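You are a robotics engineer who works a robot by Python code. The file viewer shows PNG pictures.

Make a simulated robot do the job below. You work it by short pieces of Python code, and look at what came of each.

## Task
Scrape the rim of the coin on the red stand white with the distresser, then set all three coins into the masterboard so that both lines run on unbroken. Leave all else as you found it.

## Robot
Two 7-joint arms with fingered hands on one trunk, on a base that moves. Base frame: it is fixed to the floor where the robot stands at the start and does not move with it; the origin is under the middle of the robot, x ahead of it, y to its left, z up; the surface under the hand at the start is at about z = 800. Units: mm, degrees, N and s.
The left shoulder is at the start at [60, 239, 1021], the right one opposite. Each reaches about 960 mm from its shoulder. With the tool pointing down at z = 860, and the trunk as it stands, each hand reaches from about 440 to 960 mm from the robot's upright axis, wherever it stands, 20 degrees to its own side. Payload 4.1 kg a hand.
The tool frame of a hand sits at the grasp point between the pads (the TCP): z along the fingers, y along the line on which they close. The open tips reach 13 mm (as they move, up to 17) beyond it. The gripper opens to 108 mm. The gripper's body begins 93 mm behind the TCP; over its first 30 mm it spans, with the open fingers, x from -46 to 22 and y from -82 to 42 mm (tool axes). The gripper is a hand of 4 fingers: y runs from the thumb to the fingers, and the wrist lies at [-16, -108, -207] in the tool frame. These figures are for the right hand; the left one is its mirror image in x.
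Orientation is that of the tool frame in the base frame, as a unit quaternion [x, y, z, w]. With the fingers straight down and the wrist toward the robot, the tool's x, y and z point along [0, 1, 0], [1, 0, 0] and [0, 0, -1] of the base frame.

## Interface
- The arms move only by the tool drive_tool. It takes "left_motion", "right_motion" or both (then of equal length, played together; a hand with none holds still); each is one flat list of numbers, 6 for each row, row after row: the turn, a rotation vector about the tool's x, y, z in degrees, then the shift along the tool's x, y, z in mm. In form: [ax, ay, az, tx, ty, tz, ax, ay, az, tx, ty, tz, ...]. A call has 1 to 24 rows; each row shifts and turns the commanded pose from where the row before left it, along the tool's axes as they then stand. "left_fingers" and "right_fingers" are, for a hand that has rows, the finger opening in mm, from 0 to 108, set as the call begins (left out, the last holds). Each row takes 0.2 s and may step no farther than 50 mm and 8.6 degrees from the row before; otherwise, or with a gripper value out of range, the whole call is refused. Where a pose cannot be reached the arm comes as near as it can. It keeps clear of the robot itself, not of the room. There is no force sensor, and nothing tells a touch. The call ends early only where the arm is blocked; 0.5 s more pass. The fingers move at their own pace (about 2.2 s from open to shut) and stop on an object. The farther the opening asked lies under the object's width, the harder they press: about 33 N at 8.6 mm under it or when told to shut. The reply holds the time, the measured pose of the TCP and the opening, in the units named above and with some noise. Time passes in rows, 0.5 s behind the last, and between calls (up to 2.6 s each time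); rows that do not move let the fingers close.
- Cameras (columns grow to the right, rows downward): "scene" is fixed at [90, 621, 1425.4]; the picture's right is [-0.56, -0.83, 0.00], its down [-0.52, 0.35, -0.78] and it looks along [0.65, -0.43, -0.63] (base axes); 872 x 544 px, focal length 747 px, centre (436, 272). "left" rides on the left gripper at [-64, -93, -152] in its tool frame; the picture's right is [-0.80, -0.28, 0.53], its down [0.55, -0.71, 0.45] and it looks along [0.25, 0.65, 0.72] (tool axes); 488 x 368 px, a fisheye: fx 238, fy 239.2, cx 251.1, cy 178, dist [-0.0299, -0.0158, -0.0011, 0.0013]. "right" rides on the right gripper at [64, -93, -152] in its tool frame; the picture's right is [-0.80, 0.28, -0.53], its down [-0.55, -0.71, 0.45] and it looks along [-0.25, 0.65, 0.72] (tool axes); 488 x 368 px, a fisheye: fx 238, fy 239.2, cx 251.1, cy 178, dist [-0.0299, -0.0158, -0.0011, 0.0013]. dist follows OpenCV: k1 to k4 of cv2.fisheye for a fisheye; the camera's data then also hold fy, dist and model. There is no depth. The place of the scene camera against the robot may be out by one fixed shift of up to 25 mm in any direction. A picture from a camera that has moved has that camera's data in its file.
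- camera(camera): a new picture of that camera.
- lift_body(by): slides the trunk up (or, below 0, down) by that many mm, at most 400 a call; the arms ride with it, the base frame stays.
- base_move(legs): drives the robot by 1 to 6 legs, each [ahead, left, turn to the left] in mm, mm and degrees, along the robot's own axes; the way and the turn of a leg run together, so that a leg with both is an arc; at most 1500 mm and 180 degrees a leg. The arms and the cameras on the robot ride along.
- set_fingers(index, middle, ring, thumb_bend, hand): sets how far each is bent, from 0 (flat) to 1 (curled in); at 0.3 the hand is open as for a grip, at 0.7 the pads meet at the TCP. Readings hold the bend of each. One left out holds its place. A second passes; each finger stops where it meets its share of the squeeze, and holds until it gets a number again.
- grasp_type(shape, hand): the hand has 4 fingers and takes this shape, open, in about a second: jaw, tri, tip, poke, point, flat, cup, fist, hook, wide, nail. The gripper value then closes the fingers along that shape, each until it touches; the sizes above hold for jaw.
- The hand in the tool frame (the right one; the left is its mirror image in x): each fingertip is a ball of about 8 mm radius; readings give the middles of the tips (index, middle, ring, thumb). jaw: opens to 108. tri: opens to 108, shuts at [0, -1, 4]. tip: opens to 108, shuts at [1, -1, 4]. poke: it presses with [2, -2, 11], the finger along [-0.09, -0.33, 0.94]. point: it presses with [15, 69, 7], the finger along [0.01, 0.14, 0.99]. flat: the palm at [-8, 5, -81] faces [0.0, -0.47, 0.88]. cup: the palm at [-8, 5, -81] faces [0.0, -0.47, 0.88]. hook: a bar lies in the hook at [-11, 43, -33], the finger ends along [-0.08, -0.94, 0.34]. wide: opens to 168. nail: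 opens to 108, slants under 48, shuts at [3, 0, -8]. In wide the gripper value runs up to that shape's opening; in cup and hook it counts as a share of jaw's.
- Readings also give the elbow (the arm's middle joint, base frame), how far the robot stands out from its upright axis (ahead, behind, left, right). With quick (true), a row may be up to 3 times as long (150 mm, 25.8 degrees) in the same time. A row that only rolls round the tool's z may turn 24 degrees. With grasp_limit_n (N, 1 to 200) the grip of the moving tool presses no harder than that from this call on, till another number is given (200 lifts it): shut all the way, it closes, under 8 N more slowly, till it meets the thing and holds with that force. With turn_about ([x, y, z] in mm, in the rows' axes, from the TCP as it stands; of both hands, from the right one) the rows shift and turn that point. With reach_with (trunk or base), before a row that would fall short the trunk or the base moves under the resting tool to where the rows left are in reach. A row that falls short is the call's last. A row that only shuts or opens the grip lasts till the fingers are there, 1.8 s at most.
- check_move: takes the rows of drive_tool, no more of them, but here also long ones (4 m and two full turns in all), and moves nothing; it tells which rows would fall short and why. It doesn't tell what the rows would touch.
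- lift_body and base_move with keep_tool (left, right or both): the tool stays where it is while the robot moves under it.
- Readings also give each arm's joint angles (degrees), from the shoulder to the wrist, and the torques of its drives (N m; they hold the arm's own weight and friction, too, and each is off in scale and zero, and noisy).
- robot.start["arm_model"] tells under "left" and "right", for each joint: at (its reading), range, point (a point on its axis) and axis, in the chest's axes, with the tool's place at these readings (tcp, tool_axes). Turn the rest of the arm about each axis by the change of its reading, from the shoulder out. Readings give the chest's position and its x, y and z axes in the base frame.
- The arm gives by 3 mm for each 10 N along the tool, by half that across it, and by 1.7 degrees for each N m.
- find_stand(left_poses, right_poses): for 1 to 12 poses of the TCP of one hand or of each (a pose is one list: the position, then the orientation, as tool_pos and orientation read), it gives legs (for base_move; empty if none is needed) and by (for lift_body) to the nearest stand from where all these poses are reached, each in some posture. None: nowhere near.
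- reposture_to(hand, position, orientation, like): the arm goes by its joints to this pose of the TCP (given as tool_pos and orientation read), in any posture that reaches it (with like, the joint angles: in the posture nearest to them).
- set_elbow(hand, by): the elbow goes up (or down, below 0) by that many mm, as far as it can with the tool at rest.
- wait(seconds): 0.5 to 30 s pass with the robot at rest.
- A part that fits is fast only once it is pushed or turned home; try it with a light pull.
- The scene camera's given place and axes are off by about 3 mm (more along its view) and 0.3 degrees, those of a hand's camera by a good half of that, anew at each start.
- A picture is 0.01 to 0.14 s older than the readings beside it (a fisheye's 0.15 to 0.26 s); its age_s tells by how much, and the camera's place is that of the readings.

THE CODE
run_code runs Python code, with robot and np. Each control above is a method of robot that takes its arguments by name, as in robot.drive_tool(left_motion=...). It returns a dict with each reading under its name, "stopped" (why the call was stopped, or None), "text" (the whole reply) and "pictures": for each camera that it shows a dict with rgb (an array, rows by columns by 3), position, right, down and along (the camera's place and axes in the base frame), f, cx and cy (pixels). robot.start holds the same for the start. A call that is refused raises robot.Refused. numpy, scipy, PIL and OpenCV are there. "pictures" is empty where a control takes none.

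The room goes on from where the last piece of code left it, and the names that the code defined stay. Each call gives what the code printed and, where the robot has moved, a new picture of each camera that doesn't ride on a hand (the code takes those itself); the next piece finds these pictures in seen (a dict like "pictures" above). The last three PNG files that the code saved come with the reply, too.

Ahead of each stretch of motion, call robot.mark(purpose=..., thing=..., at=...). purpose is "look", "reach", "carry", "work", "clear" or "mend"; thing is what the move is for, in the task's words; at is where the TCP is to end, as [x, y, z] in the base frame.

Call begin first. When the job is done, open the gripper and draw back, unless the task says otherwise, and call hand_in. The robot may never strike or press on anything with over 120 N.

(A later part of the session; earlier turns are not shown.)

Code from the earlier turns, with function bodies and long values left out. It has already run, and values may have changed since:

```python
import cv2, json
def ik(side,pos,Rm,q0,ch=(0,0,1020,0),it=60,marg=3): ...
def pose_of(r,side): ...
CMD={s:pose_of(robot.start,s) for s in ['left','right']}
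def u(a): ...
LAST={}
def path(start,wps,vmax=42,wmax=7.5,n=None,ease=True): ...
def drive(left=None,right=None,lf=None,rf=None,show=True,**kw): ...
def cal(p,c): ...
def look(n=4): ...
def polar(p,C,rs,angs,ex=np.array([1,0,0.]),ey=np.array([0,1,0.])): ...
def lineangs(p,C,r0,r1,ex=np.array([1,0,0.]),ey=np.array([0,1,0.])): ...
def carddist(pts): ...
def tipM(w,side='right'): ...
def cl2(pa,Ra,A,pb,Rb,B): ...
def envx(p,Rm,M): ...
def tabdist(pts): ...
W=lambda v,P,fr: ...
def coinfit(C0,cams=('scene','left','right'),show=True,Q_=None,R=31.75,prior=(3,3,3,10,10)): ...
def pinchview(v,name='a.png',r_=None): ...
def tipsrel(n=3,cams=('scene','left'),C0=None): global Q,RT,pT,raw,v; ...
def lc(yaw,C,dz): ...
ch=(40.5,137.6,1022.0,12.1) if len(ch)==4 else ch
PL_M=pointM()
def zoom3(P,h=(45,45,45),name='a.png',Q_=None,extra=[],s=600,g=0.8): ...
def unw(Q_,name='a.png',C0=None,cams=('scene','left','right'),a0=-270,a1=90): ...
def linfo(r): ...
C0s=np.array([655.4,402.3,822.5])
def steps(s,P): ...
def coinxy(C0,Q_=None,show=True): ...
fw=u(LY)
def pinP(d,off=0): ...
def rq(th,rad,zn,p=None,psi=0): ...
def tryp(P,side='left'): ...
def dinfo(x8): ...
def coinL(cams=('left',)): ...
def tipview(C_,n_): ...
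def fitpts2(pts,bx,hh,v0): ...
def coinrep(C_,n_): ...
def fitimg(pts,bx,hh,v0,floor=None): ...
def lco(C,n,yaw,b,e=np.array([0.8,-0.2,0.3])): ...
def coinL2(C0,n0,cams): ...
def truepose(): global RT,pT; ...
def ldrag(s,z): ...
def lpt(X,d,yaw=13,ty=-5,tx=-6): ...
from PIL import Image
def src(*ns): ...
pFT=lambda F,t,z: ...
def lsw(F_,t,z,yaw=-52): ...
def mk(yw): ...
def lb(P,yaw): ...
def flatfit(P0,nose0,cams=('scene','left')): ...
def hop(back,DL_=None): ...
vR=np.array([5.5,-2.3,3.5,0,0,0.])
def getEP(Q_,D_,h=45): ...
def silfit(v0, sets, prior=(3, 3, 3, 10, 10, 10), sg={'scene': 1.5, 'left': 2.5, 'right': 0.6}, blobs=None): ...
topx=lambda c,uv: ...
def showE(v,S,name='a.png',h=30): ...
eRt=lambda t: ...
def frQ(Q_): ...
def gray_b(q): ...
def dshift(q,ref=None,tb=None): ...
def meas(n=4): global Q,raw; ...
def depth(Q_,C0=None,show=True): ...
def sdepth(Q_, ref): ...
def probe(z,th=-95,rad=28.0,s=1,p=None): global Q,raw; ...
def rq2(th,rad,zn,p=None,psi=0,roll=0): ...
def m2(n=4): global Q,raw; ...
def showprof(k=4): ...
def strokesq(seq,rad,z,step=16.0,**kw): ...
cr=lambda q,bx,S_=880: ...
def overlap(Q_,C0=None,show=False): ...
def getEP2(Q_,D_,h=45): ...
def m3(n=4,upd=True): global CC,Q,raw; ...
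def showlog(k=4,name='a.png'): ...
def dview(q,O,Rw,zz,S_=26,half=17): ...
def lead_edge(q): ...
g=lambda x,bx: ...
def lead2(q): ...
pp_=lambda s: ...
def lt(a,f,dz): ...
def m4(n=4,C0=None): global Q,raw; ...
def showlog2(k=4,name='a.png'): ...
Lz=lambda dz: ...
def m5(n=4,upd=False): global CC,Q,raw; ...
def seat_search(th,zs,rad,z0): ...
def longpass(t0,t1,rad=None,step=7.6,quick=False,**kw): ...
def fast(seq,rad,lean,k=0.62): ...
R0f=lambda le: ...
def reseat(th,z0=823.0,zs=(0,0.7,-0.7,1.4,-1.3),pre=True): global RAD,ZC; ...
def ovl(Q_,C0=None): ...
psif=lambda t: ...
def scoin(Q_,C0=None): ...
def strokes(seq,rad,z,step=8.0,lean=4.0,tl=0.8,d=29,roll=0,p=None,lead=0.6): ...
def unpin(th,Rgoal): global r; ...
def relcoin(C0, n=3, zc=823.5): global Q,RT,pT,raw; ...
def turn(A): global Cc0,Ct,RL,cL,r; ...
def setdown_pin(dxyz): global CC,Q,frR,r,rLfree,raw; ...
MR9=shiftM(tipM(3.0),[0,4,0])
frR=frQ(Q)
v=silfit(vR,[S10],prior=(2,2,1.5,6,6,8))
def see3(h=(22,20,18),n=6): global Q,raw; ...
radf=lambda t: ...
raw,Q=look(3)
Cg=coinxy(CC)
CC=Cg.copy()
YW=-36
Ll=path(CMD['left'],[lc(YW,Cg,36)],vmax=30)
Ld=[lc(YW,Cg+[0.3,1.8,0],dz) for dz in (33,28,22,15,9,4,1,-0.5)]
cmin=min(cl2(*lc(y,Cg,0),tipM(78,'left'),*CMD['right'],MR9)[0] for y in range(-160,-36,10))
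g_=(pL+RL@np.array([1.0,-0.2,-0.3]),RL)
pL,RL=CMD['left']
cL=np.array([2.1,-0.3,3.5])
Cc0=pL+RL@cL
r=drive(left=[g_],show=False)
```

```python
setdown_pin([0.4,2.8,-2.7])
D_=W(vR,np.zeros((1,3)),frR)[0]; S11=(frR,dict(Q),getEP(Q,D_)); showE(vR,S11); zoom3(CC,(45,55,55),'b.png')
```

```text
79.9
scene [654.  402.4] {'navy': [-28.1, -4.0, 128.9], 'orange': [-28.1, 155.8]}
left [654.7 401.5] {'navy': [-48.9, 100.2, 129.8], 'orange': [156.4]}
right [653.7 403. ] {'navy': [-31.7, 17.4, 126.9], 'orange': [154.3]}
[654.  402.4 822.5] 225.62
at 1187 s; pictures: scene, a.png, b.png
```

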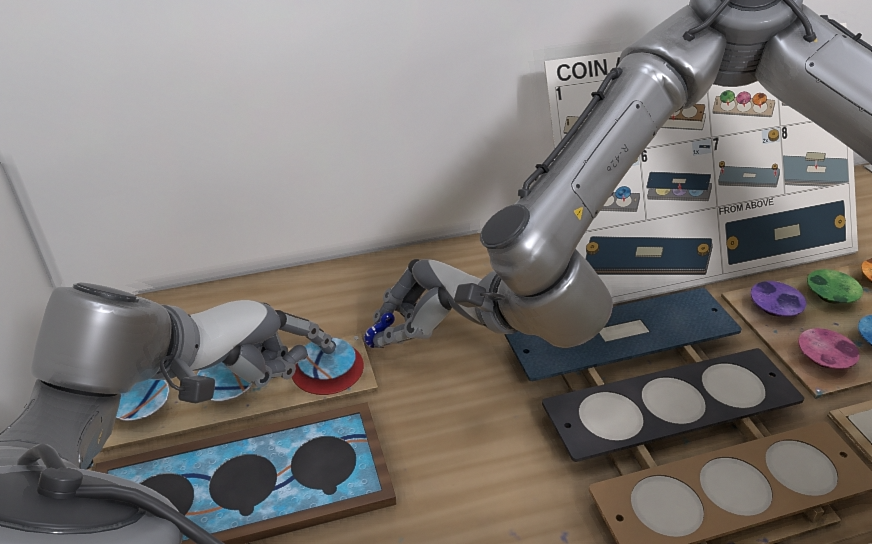

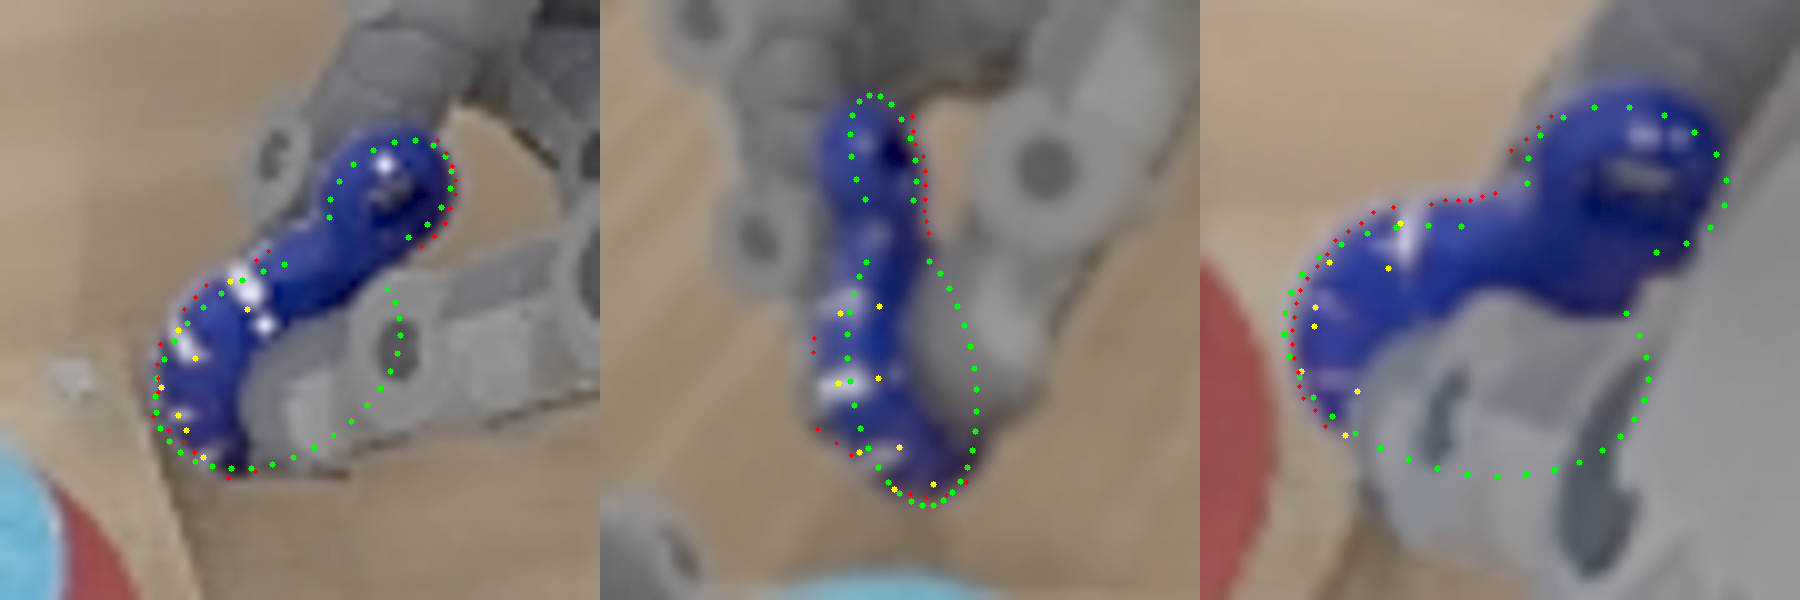

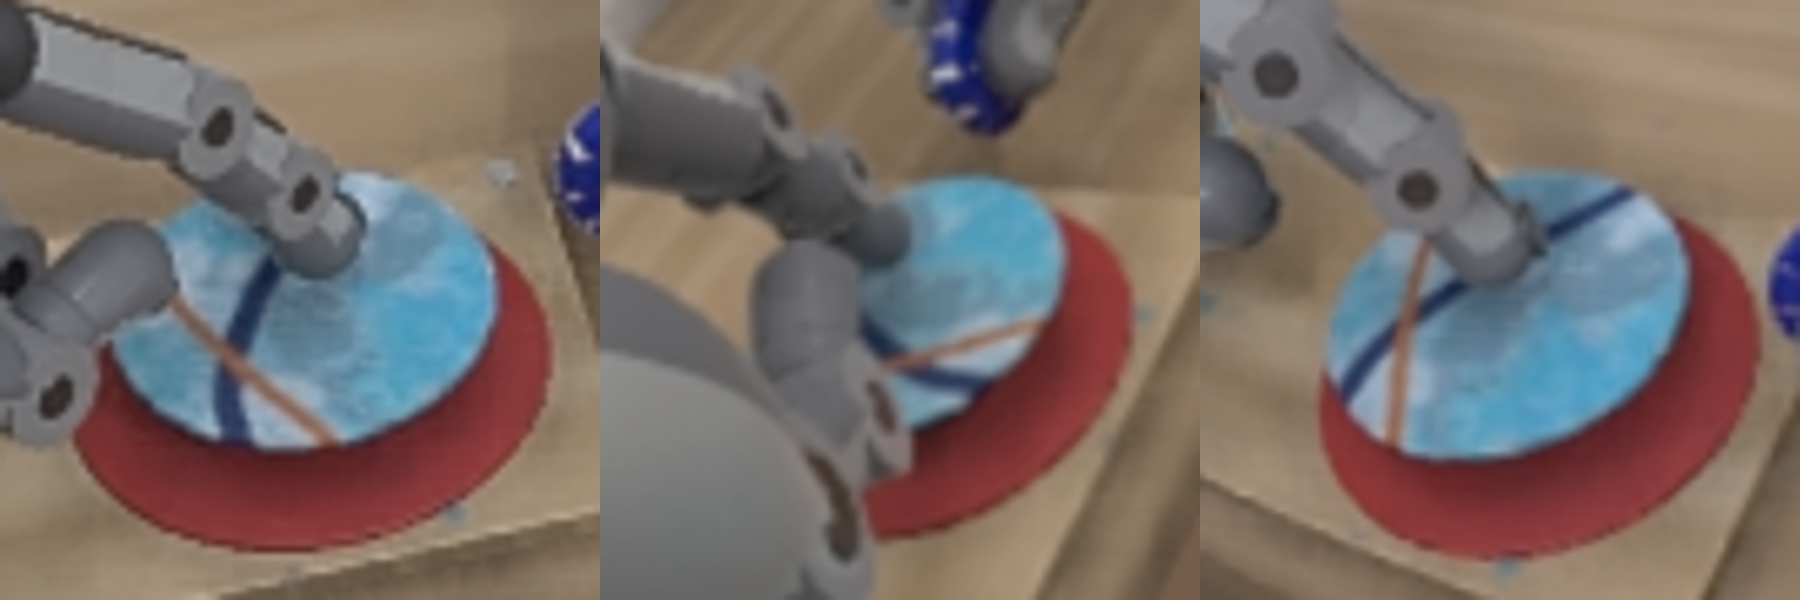

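```python
r=drive(left=[pinP(d) for d in (-2,2,6,11,16,21,26,29)],show=False); linfo(r)
raw,Q=look(3); CC=scoin(Q,np.array([654.5,401,822.5])); print(CC)
robot.mark(purpose='work',thing='rim of the coin on the red stand',at=rq(-105,30,823.3)[0].round().tolist())
r=drive(right=path(CMD['right'],[rq(-101,40,825),rq(-104,33,823.3,psi=psif(-104))],vmax=6,wmax=6),show=False)
ov=m5(4,upd=True); R0_=33.0-(1.9-ov); print('zero-force radius',round(R0_,1)); see3()
```

```text
ball [656.4 395.7 828.1] F [  1.8  -6.9 -24.4] bend 0.2 tcp [634.4 469.1 800.5]
[655.1 401.8 822.5]
ovl (np.float64(-0.35), -102, array([652.7, 402.7, 825.1])) scene coin [655.1 402.1] {'navy': [-32.8, 51.5, 128.1], 'orange': [155.4]} lead 224.47 wrist [-0.77, 0.61, -0.01] card 169
zero-force radius 30.8
at 1191 s; pictures: scene, a.png
```

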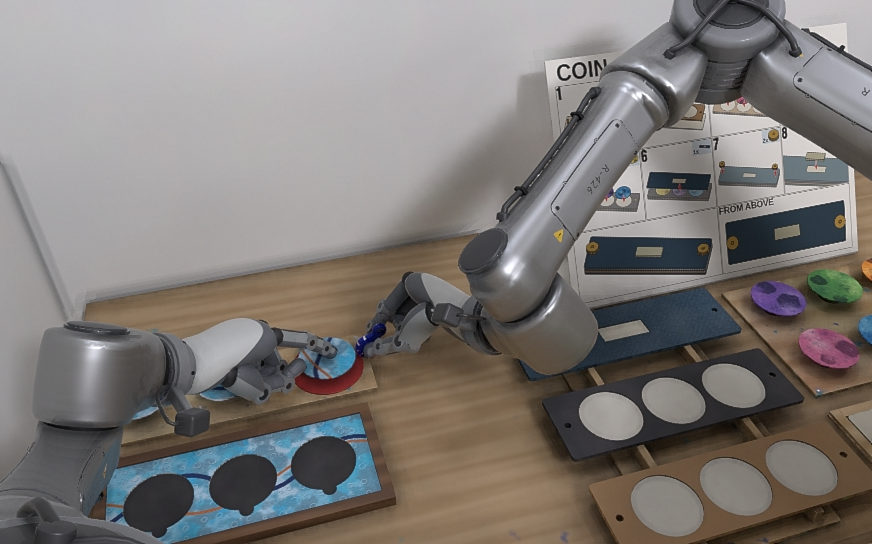

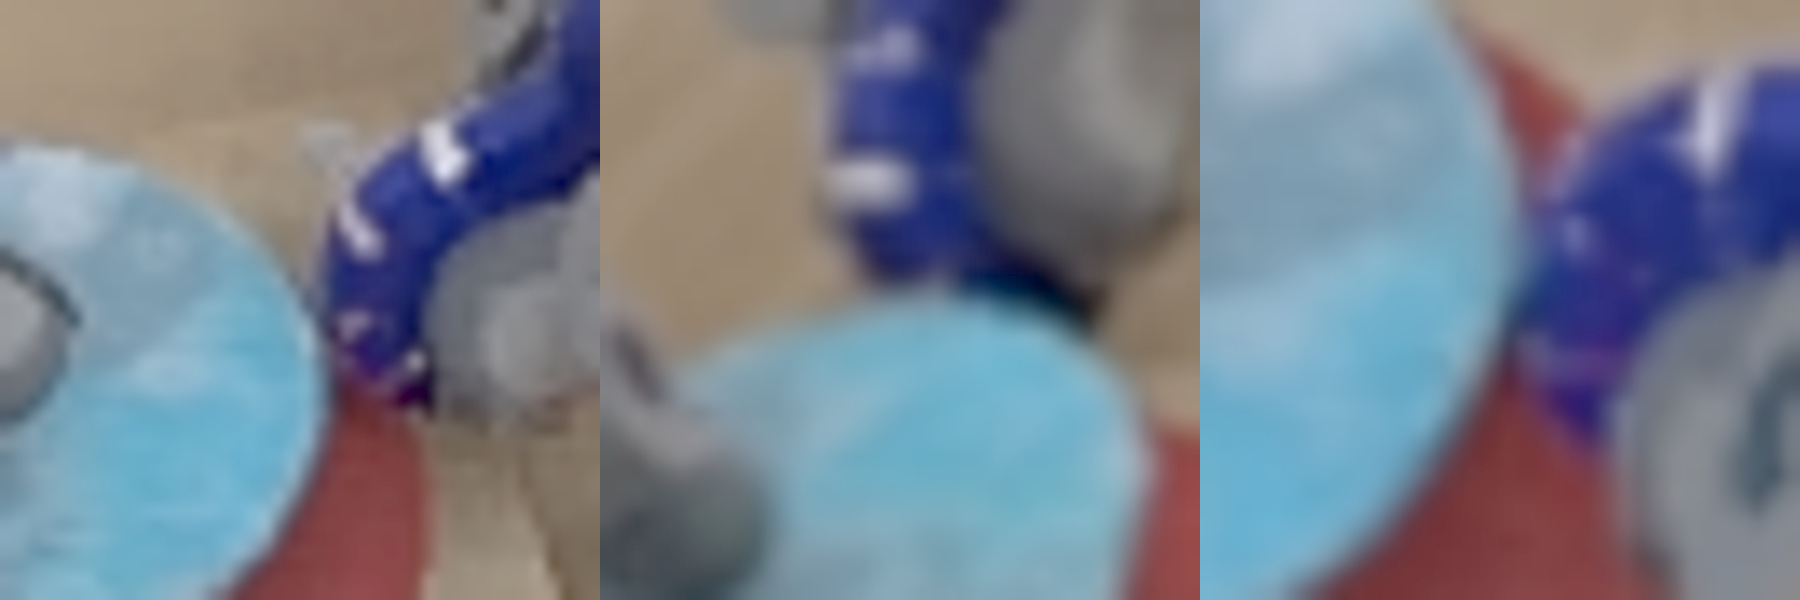

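```python
ZC=823.1; RAD=29.3
P=[rq(t,rd,ZC,psi=psif(t)) for t,rd in ((-105,31.5),(-107,30.4),(-110,29.6),(-114,29.1),(-119,28.9))]
r=drive(left=[pinP(29,3.5*u(-110)*min(1,(i+1)/4)-1.5*fw*min(1,(i+1)/4)) for i in range(5)],right=P,show=False); ov=m5(5); see3()
```

```text
ovl (np.float64(1.9), -116, array([653.2, 402.4, 824.9])) scene coin [655.1 402.2] {'navy': [-33.9, 36.6, 127.4], 'orange': [154.7]} lead 225.65 wrist [-0.97, -0.05, 0.04] card 185
at 1192 s; pictures: scene, a.png
```

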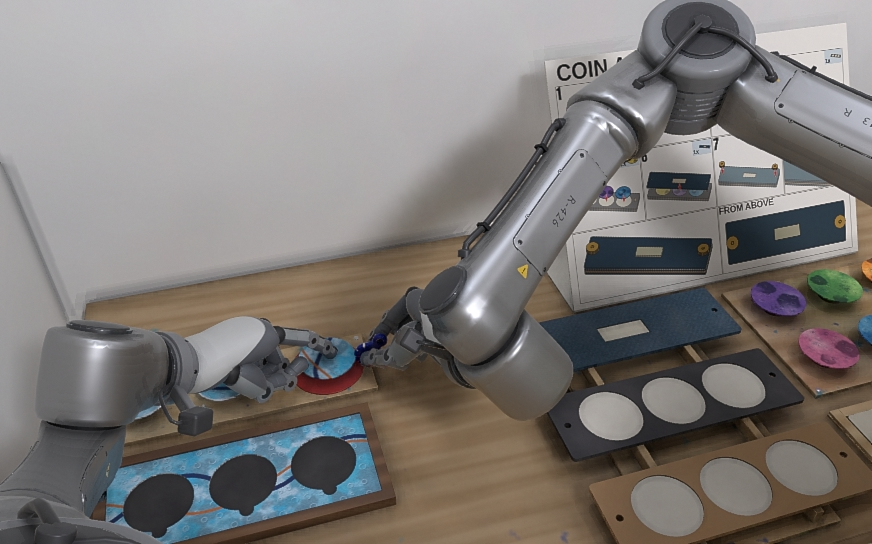

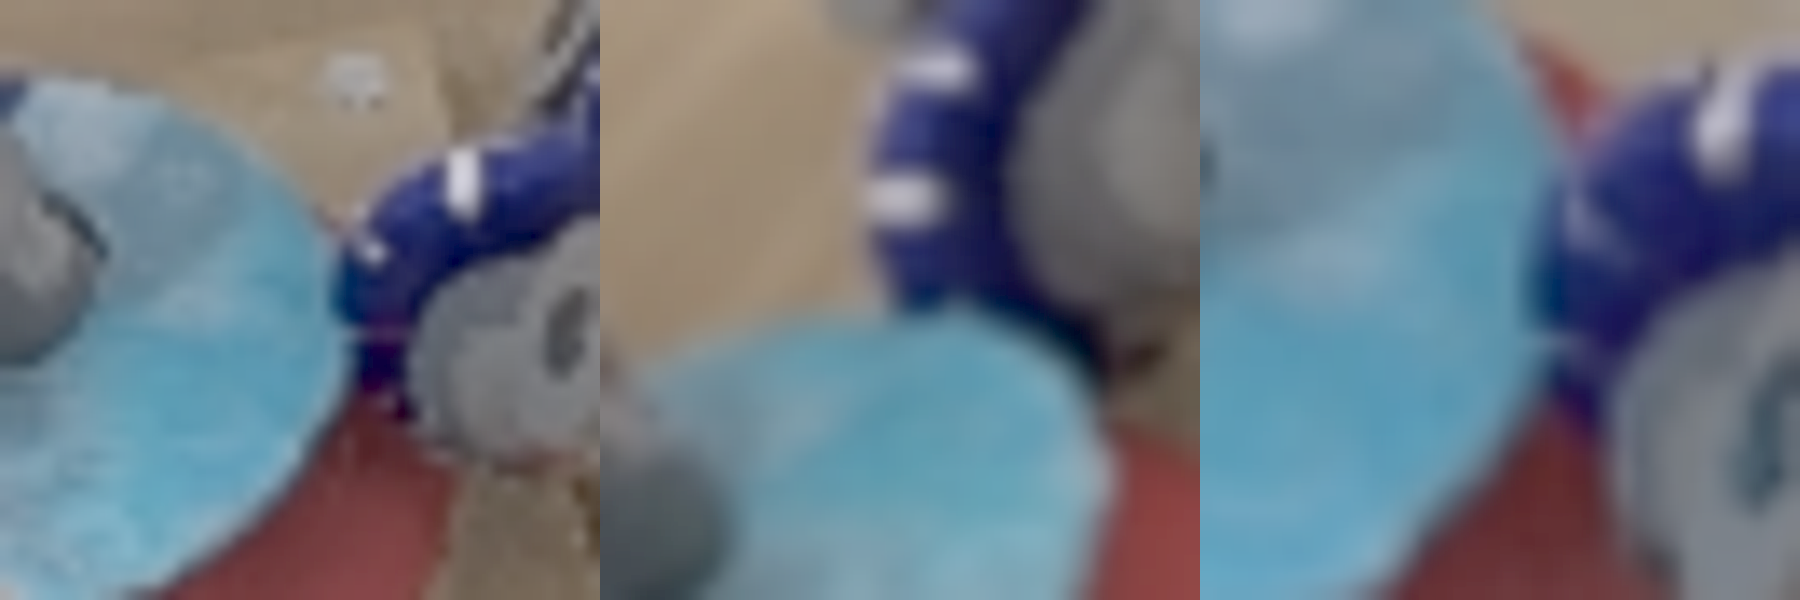

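```python
RAD=29.2; CC=np.array([655.3,402.4,822.5])
ov=longpass(-119,-171); print(pose_of(LAST['r'],'right')[0]-CMD['right'][0])
see3(); a=np.array(Image.open('a.png'))
if ov is not None and ov>1.2:
    ov=longpass(-171,-57); print(pose_of(LAST['r'],'right')[0]-CMD['right'][0])
    see3()
    Image.fromarray(np.vstack([a,np.array(Image.open('a.png'))])).save('a.png'); unw(Q,'b.png')
```

```text
-171 ovl (np.float64(2.3), -166, array([653.8, 402.9, 825.7])) scene coin [0. 0.] {'navy': [-6.0, 59.8, 128.6], 'orange': [35.8, 155.3]} lead 226.68 wrist [-1.21, -0.52, 0.03] card 276
[-6.   1.4  1.1]
-57 ovl (np.float64(1.73), -54, array([653.8, 402.9, 824.7])) scene coin [654.8 403.2] {'navy': [-34.1, 46.5, 83.3, 127.9], 'orange': [39.5, 154.1]} lead 225.45 wrist [-0.36, 0.08, 0.02] card 81
[-3.2  2.1 -0. ]
at 1198 s; pictures: scene, a.png, b.png
```

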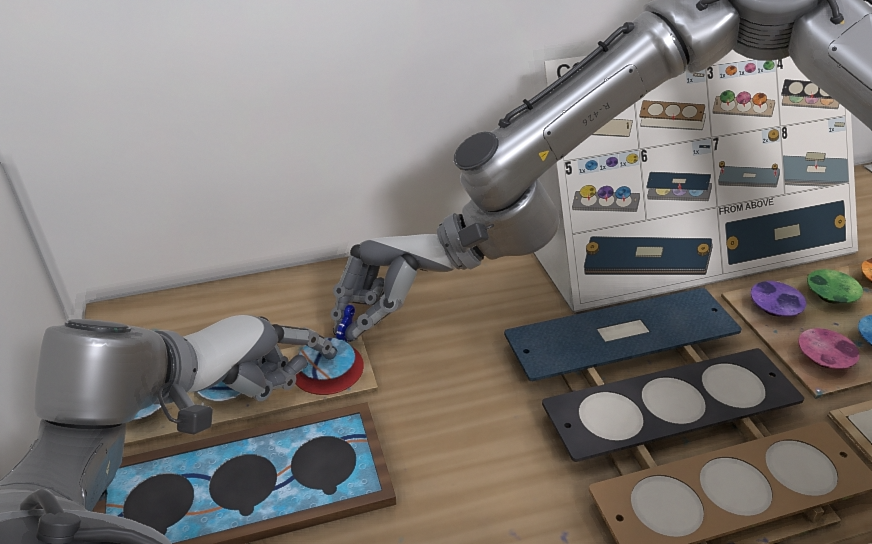

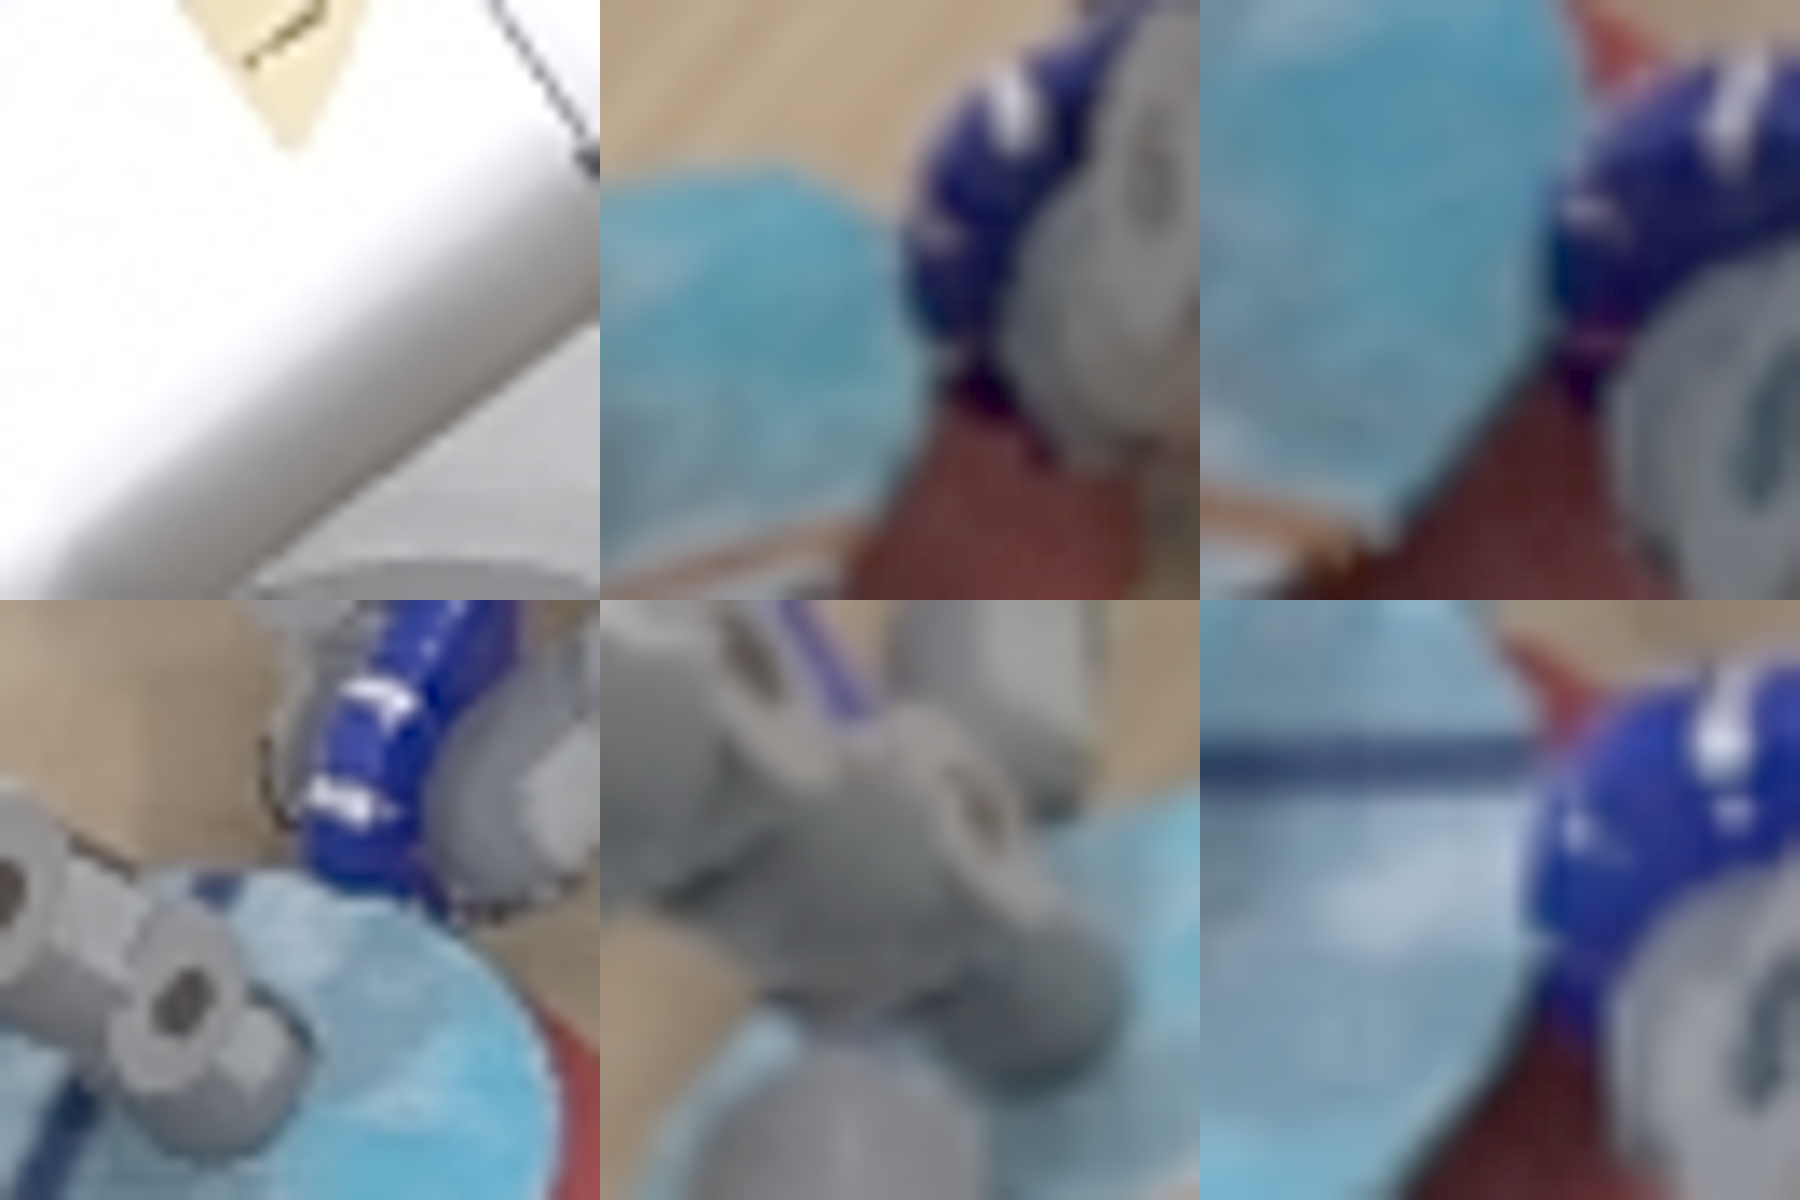

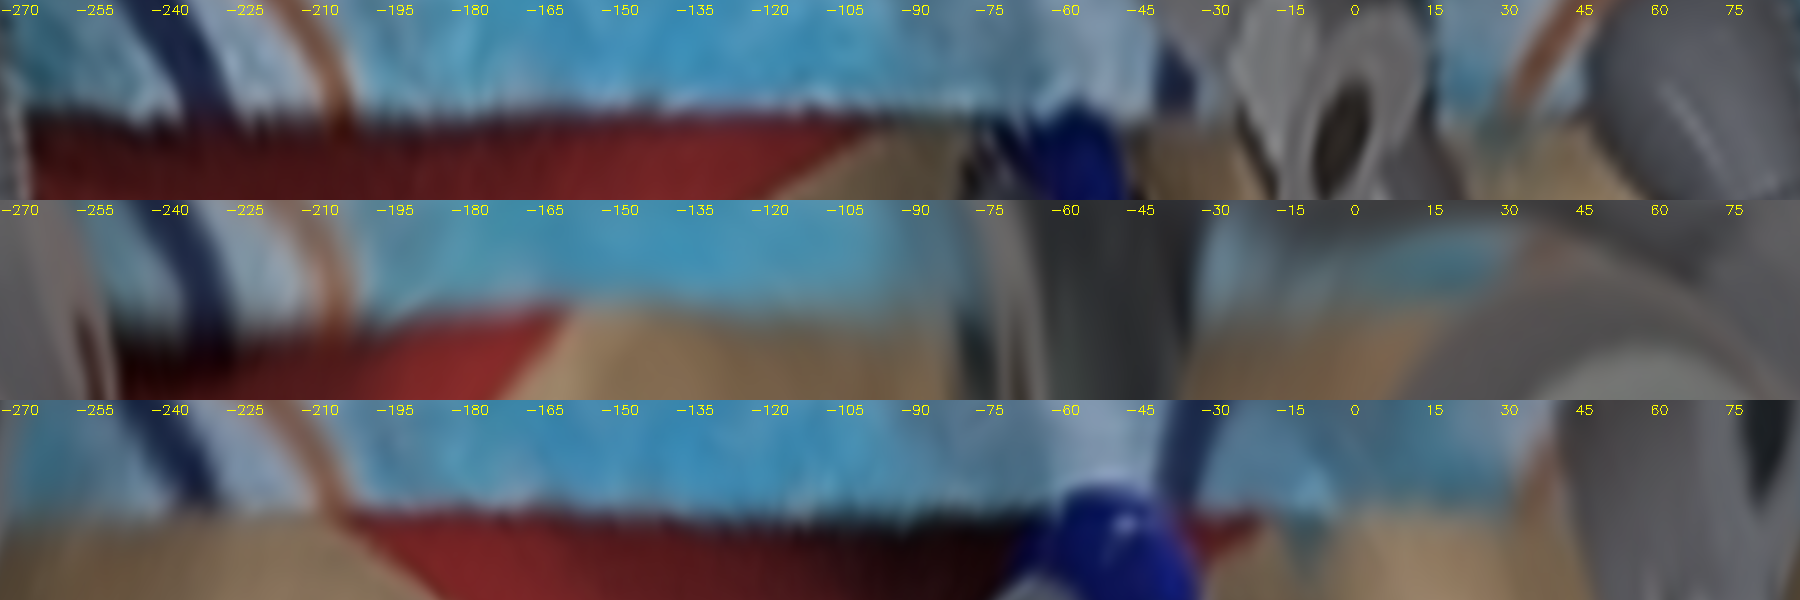

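```python
CC=np.array([655.2,403.0,822.5]); RAD=29.1
def strokes_r(t0,t1,r0,r1,rad=None,step=7.0):
    n=int(np.ceil(abs(t1-t0)/step)); L,R_=strokes([t0,t1],RAD if rad is None else rad,ZC,step=step,lean=3.5); out=[]
    for i in range(n):
        ro=r0+(r1-r0)*min(1,(i+1)/4); out.append(strokes([t0,t1],RAD if rad is None else rad,ZC,step=step,lean=3.5,roll=ro)[1][i])
    return L,out
def runr(t0,t1,r0,r1,**kw):
    L,R_=strokes_r(t0,t1,r0,r1,**kw); c_=cl2(*pinP(11,3*u(t1)),PL_M,*R_[-1],MR9); q=np.array(LAST['r']['right_joint angles'],float); cd=[]
    for x in R_: q,e,pt=ik('right',*x,q,ch); cd.append(carddist(pt))
    ok='every' in tryp(R_,'right'); print(c_[0],min(cd),tabdist(pt),ok,steps('right',R_),envx(*R_[len(R_)//2],MR9))
    if c_[0]<5 or min(cd)<72 or not ok: print('not run'); return None
    drive(L,R_,show=False); return m5()
ov=runr(-57,-120,0,6); see3(); a=np.array(Image.open('a.png'))
if ov is not None and ov>1.0:
    ov=runr(-120,-165,6,6); see3(); Image.fromarray(np.vstack([a,np.array(Image.open('a.png'))])).save('a.png')
```

```text
24.0 94 131 True (np.float64(7.0), np.float64(6.3)) (np.float64(6.1), 'plank', 'thumb')
ovl (np.float64(2.1), -117, array([652.4, 403.7, 824.2])) scene coin [655.1 403.5] {'navy': [-34.9, 2.1, 24.1, 127.0], 'orange': [37.1, 153.4]} lead 226.35 wrist [-1.63, -0.21, 0.14] card 182
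11.0 187 135 True (np.float64(6.3), np.float64(6.0)) (np.float64(2.0), 'coinR', 'thumb')
ovl (np.float64(2.63), -162, array([652.8, 404.3, 825.4])) scene coin [0. 0.] {'navy': [-50.7, -21.5, 44.7, 93.6, 125.8], 'orange': [-51.2, 151.9]} lead 226.75 wrist [-1.18, -0.34, 0.08] card 285
at 1202 s; pictures: scene, a.png
```

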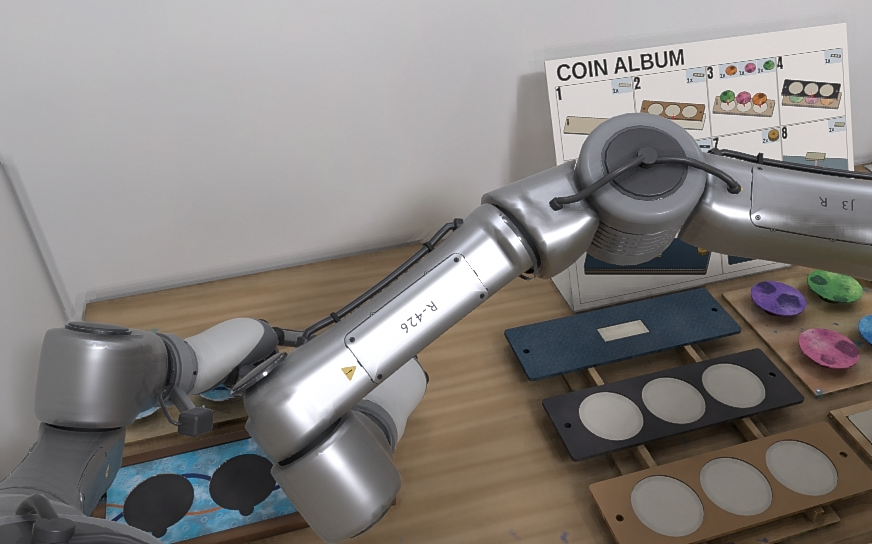

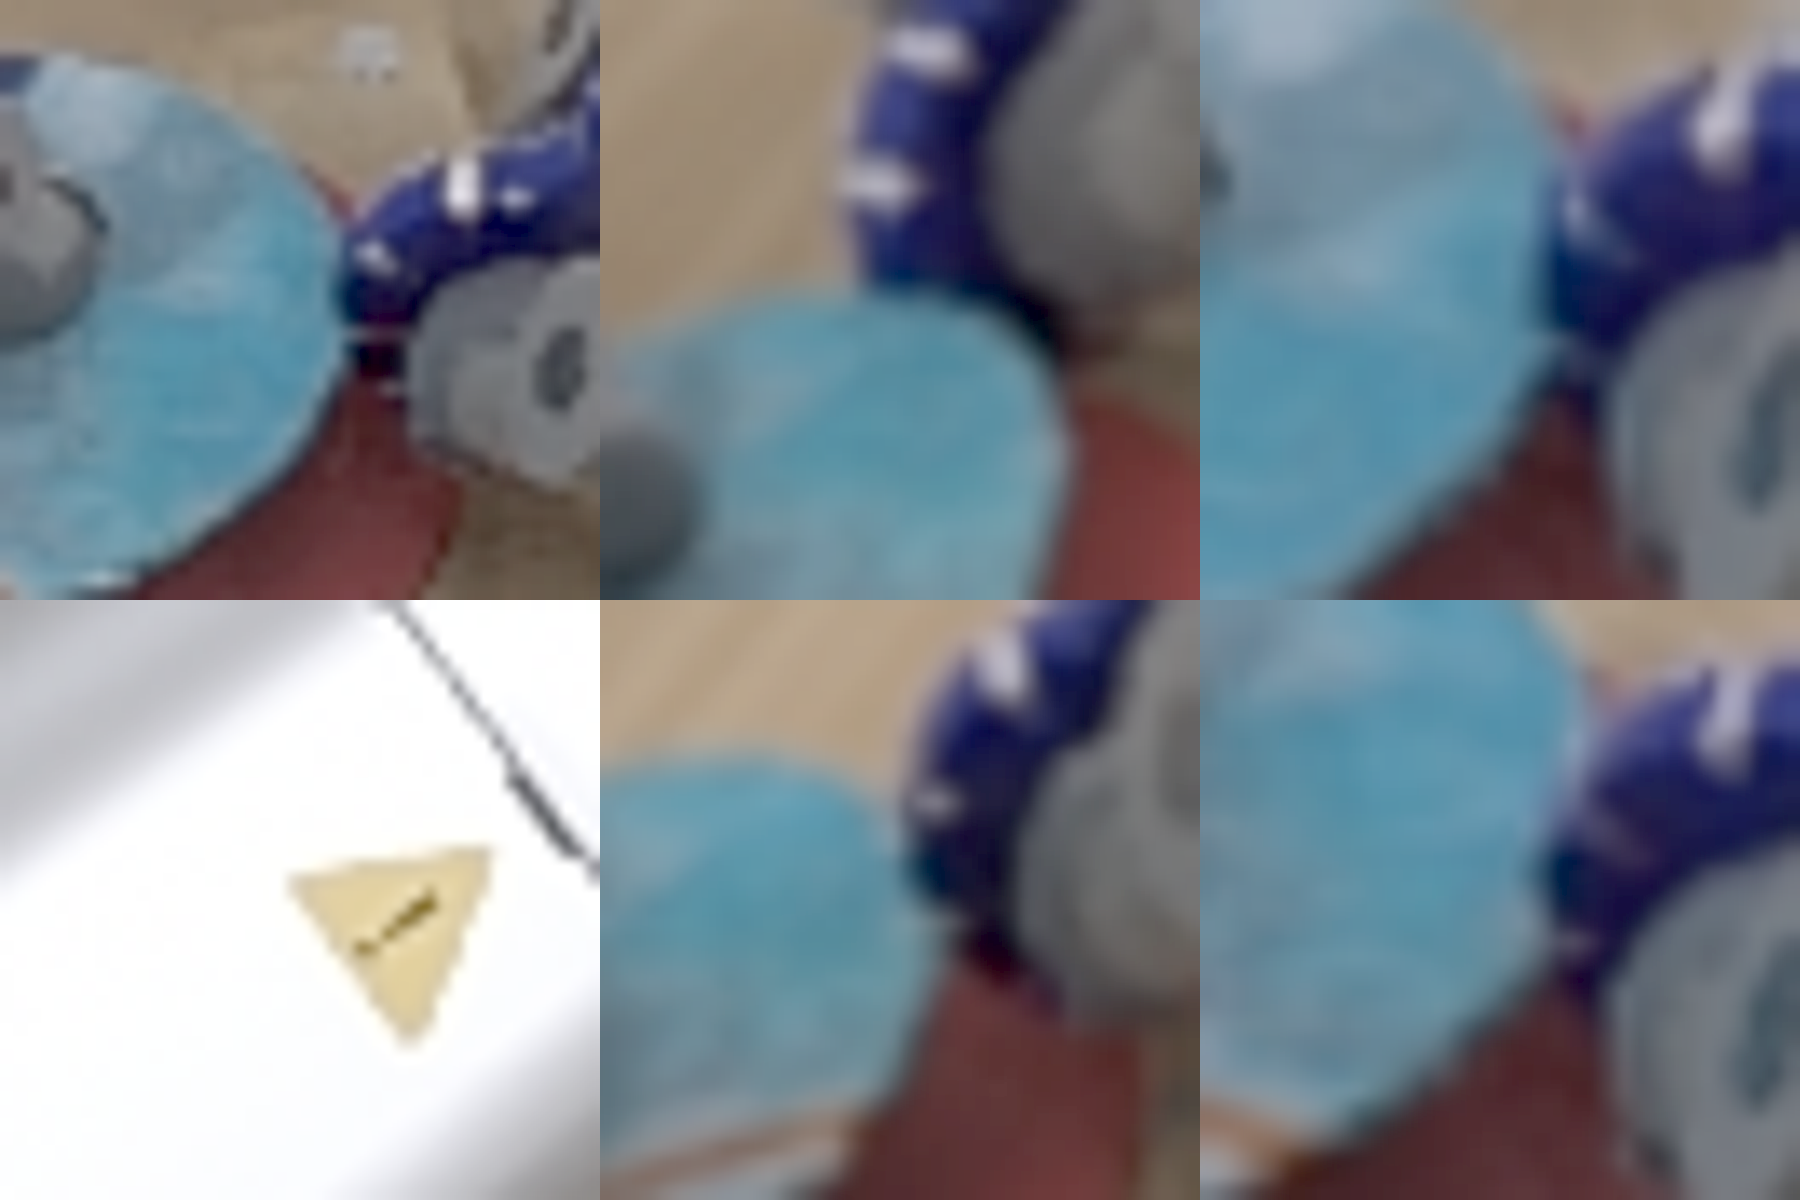

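```python
CC=np.array([655.4,403.5,822.5])
ov=runr(-165,-120,6,-6); see3(); a=np.array(Image.open('a.png'))
if ov is not None and ov>0.8:
    ov=runr(-120,-62,-6,-6); see3(); Image.fromarray(np.vstack([a,np.array(Image.open('a.png'))])).save('a.png'); unw(Q,'b.png')
```

```text
23.5 194 165 True (np.float64(6.9), np.float64(5.4)) (np.float64(2.3), 'coinR', 'thumb')
ovl (np.float64(2.72), -120, array([655. , 404.8, 824.9])) scene coin [655.  403.6] {'navy': [-33.6, 44.8, 128.3], 'orange': [155.2]} lead 225.5 wrist [-1.84, 0.51, 0.26] card 206
27.6 98 134 True (np.float64(6.3), np.float64(5.9)) (np.float64(6.5), 'coinR', 'thumb')
ovl (np.float64(2.0), -59, array([652.4, 403.5, 825.4])) scene coin [654.9 403.6] {'navy': [-33.0, 127.9], 'orange': [39.4, 154.7]} lead 225.53 wrist [0.07, -0.62, 0.2] card 99
at 1206 s; pictures: scene, a.png, b.png
```

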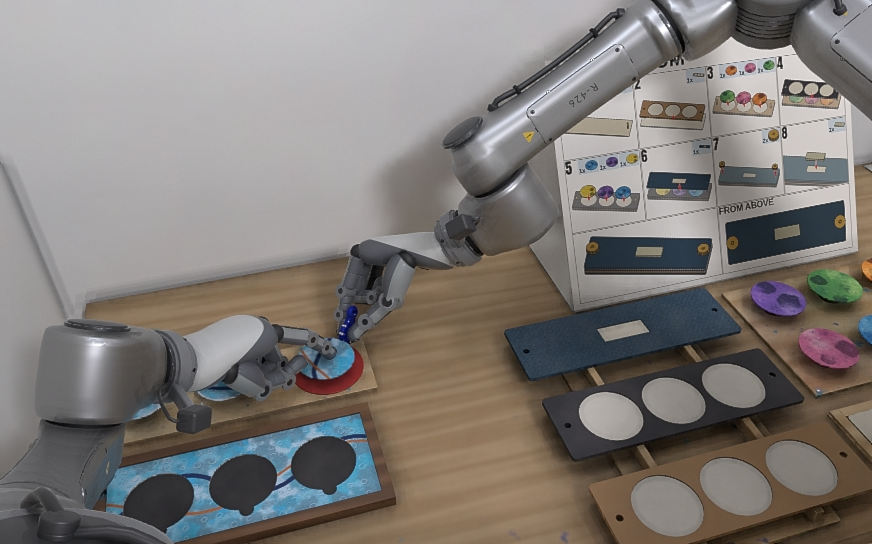

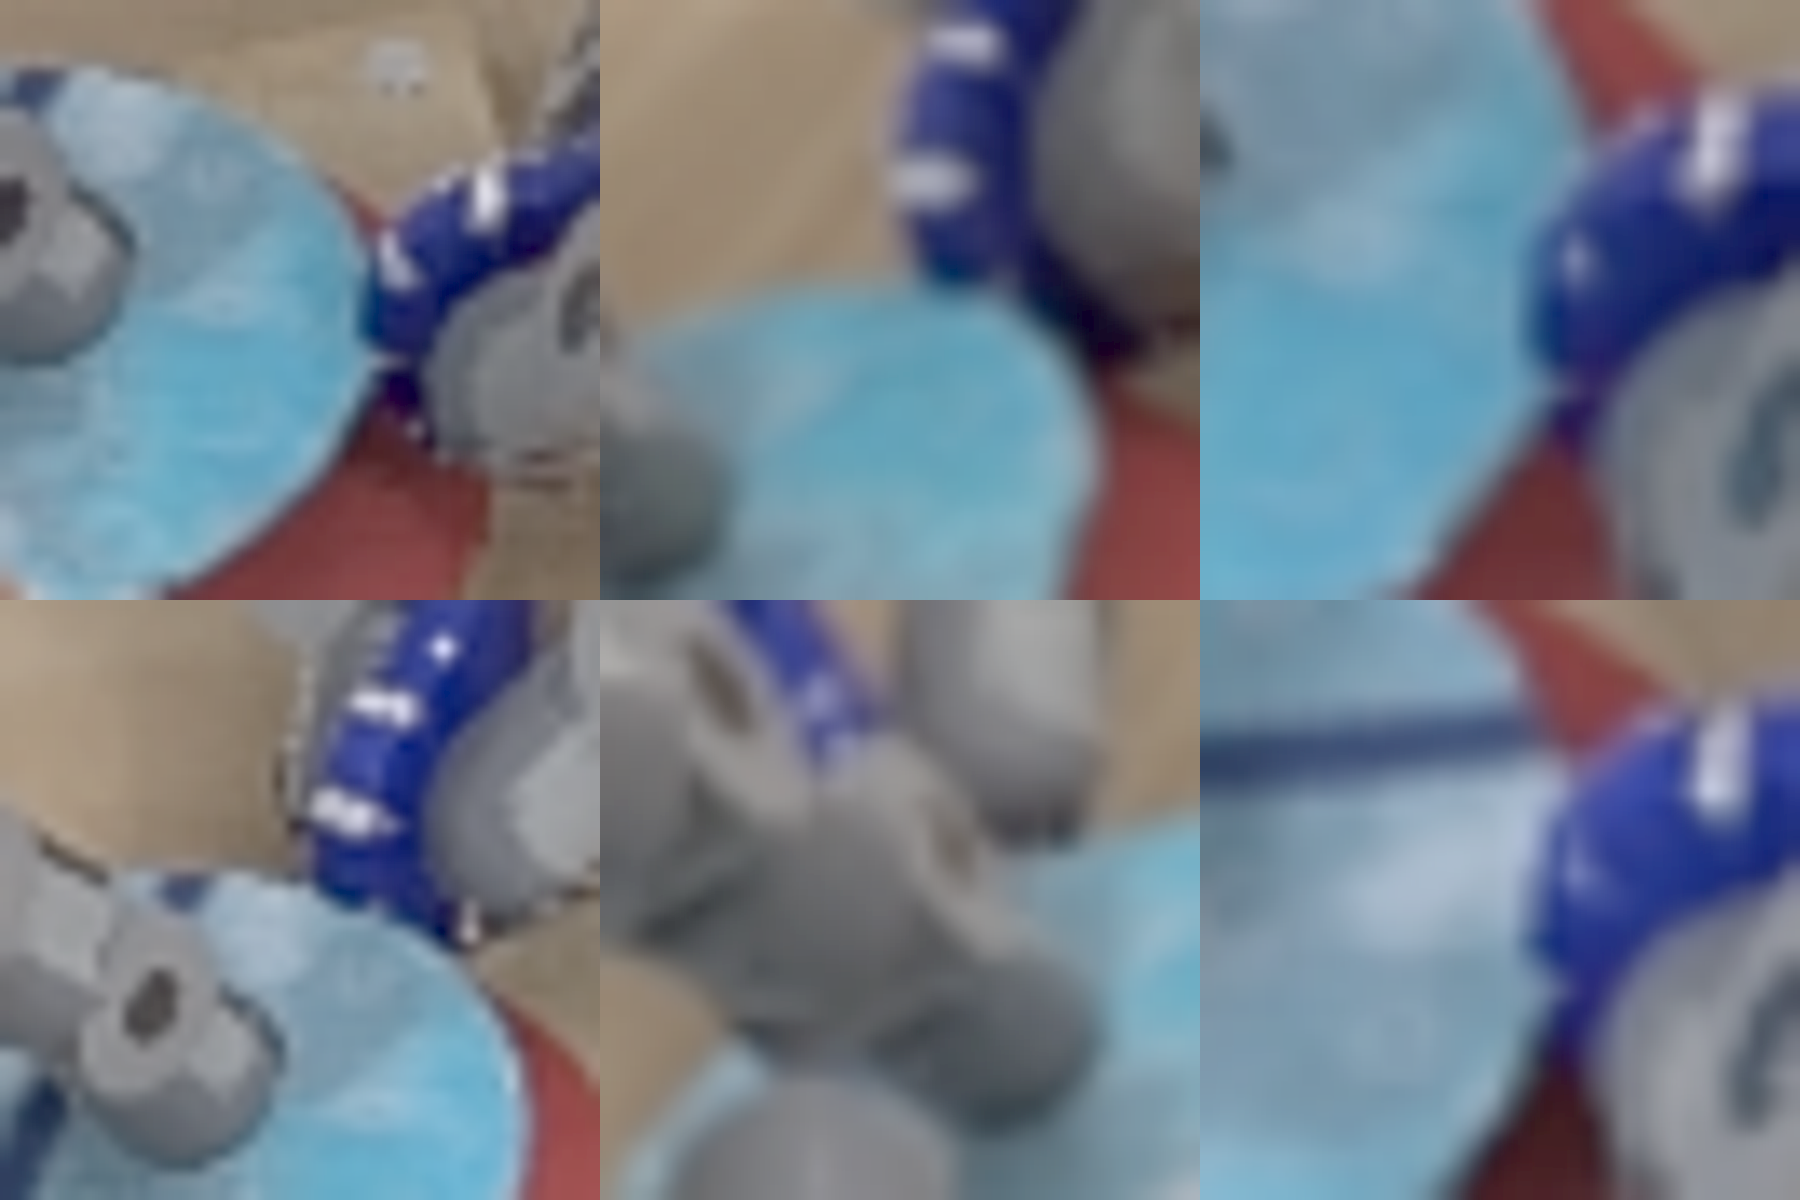

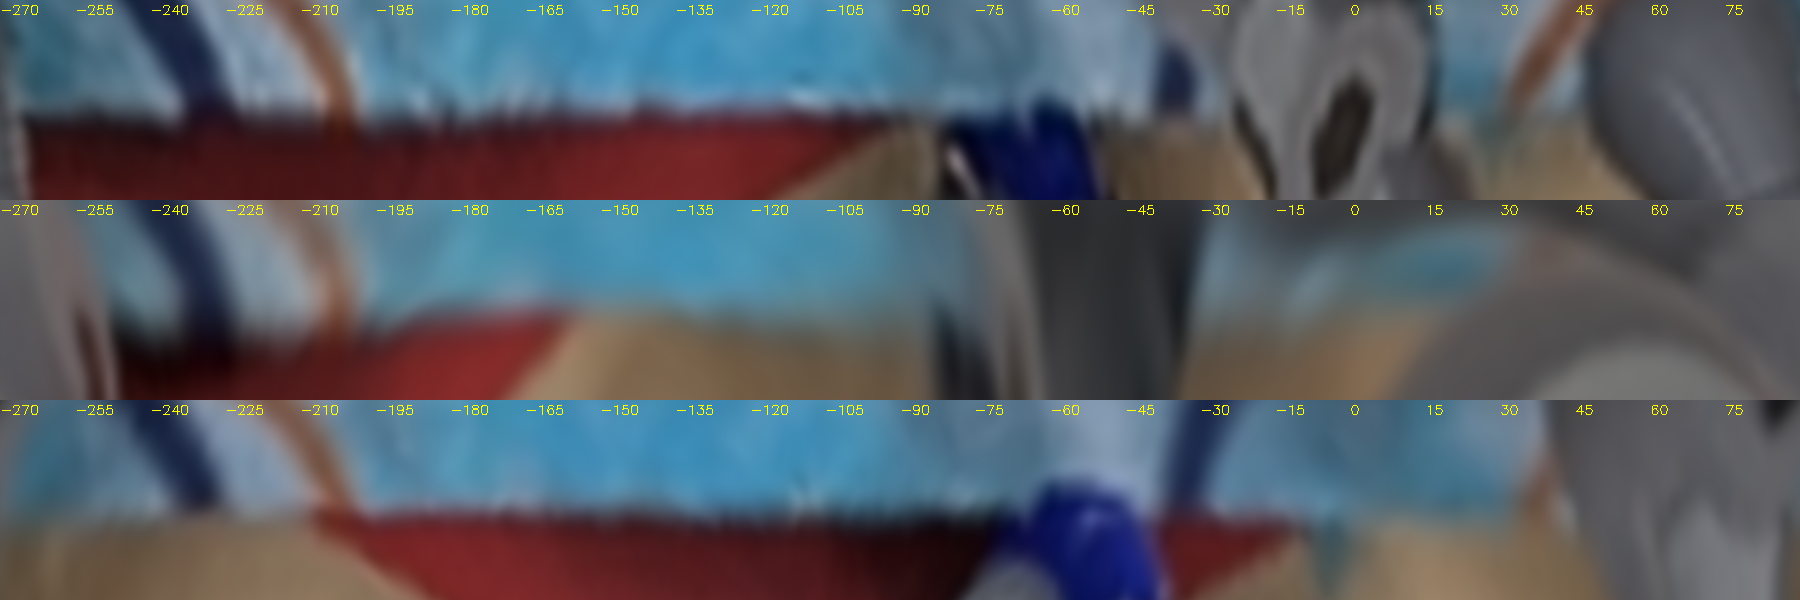

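```python
raw,Q=look(16)
Q0={'scene':cal(robot.start['pictures']['scene'],'scene')}
def unwphi(q,c0,navyB,r0=24,r1=36,prior=(3,3,0.01,0.01,0.01)):
    v=coinfit(np.r_[c0[:2],823.5],('x',),show=False,Q_={'x':q},prior=prior); la=lineangs(q,v[:3],27,30); nb=min(la['navy'],key=lambda a:abs((a-navyB+180)%360-180))
    angs=nb+np.arange(-40,320,0.2); rs=np.arange(r0,r1,0.06); im=polar(q,v[:3],rs,angs,np.array([1.,0,0]),np.array([0,1.,0]))
    im=np.clip(im*1.25,0,255).astype(np.uint8).transpose(1,0,2).copy(); print(v[:2].round(1),nb)
    for a in range(-30,320,30): cv2.putText(im,str(a),(int((a+40)*5),14),0,0.45,(255,255,0),1)
    return im
print(lineangs(Q0['scene'],np.array([654.5,402.3,823.5]),27,30))
ims=[unwphi(Q0['scene'],C0s,140),unwphi(Q['scene'],CC,128),unwphi(Q['right'],CC,128),unwphi(S11[1]['scene'],CC,128),unwphi(S11[1]['right'],CC,128)]
Image.fromarray(np.vstack(ims)).save('a.png')
```

```text
{'navy': [-19.4, 140.8], 'orange': [50.8, 168.4]}
[655.7 402.5] 141.6
[653.9 403.6] 127.8
[652.8 404.8] 126.5
[654.  402.4] 128.9
[653.7 403. ] 126.9
at 1206 s; pictures: a.png
```

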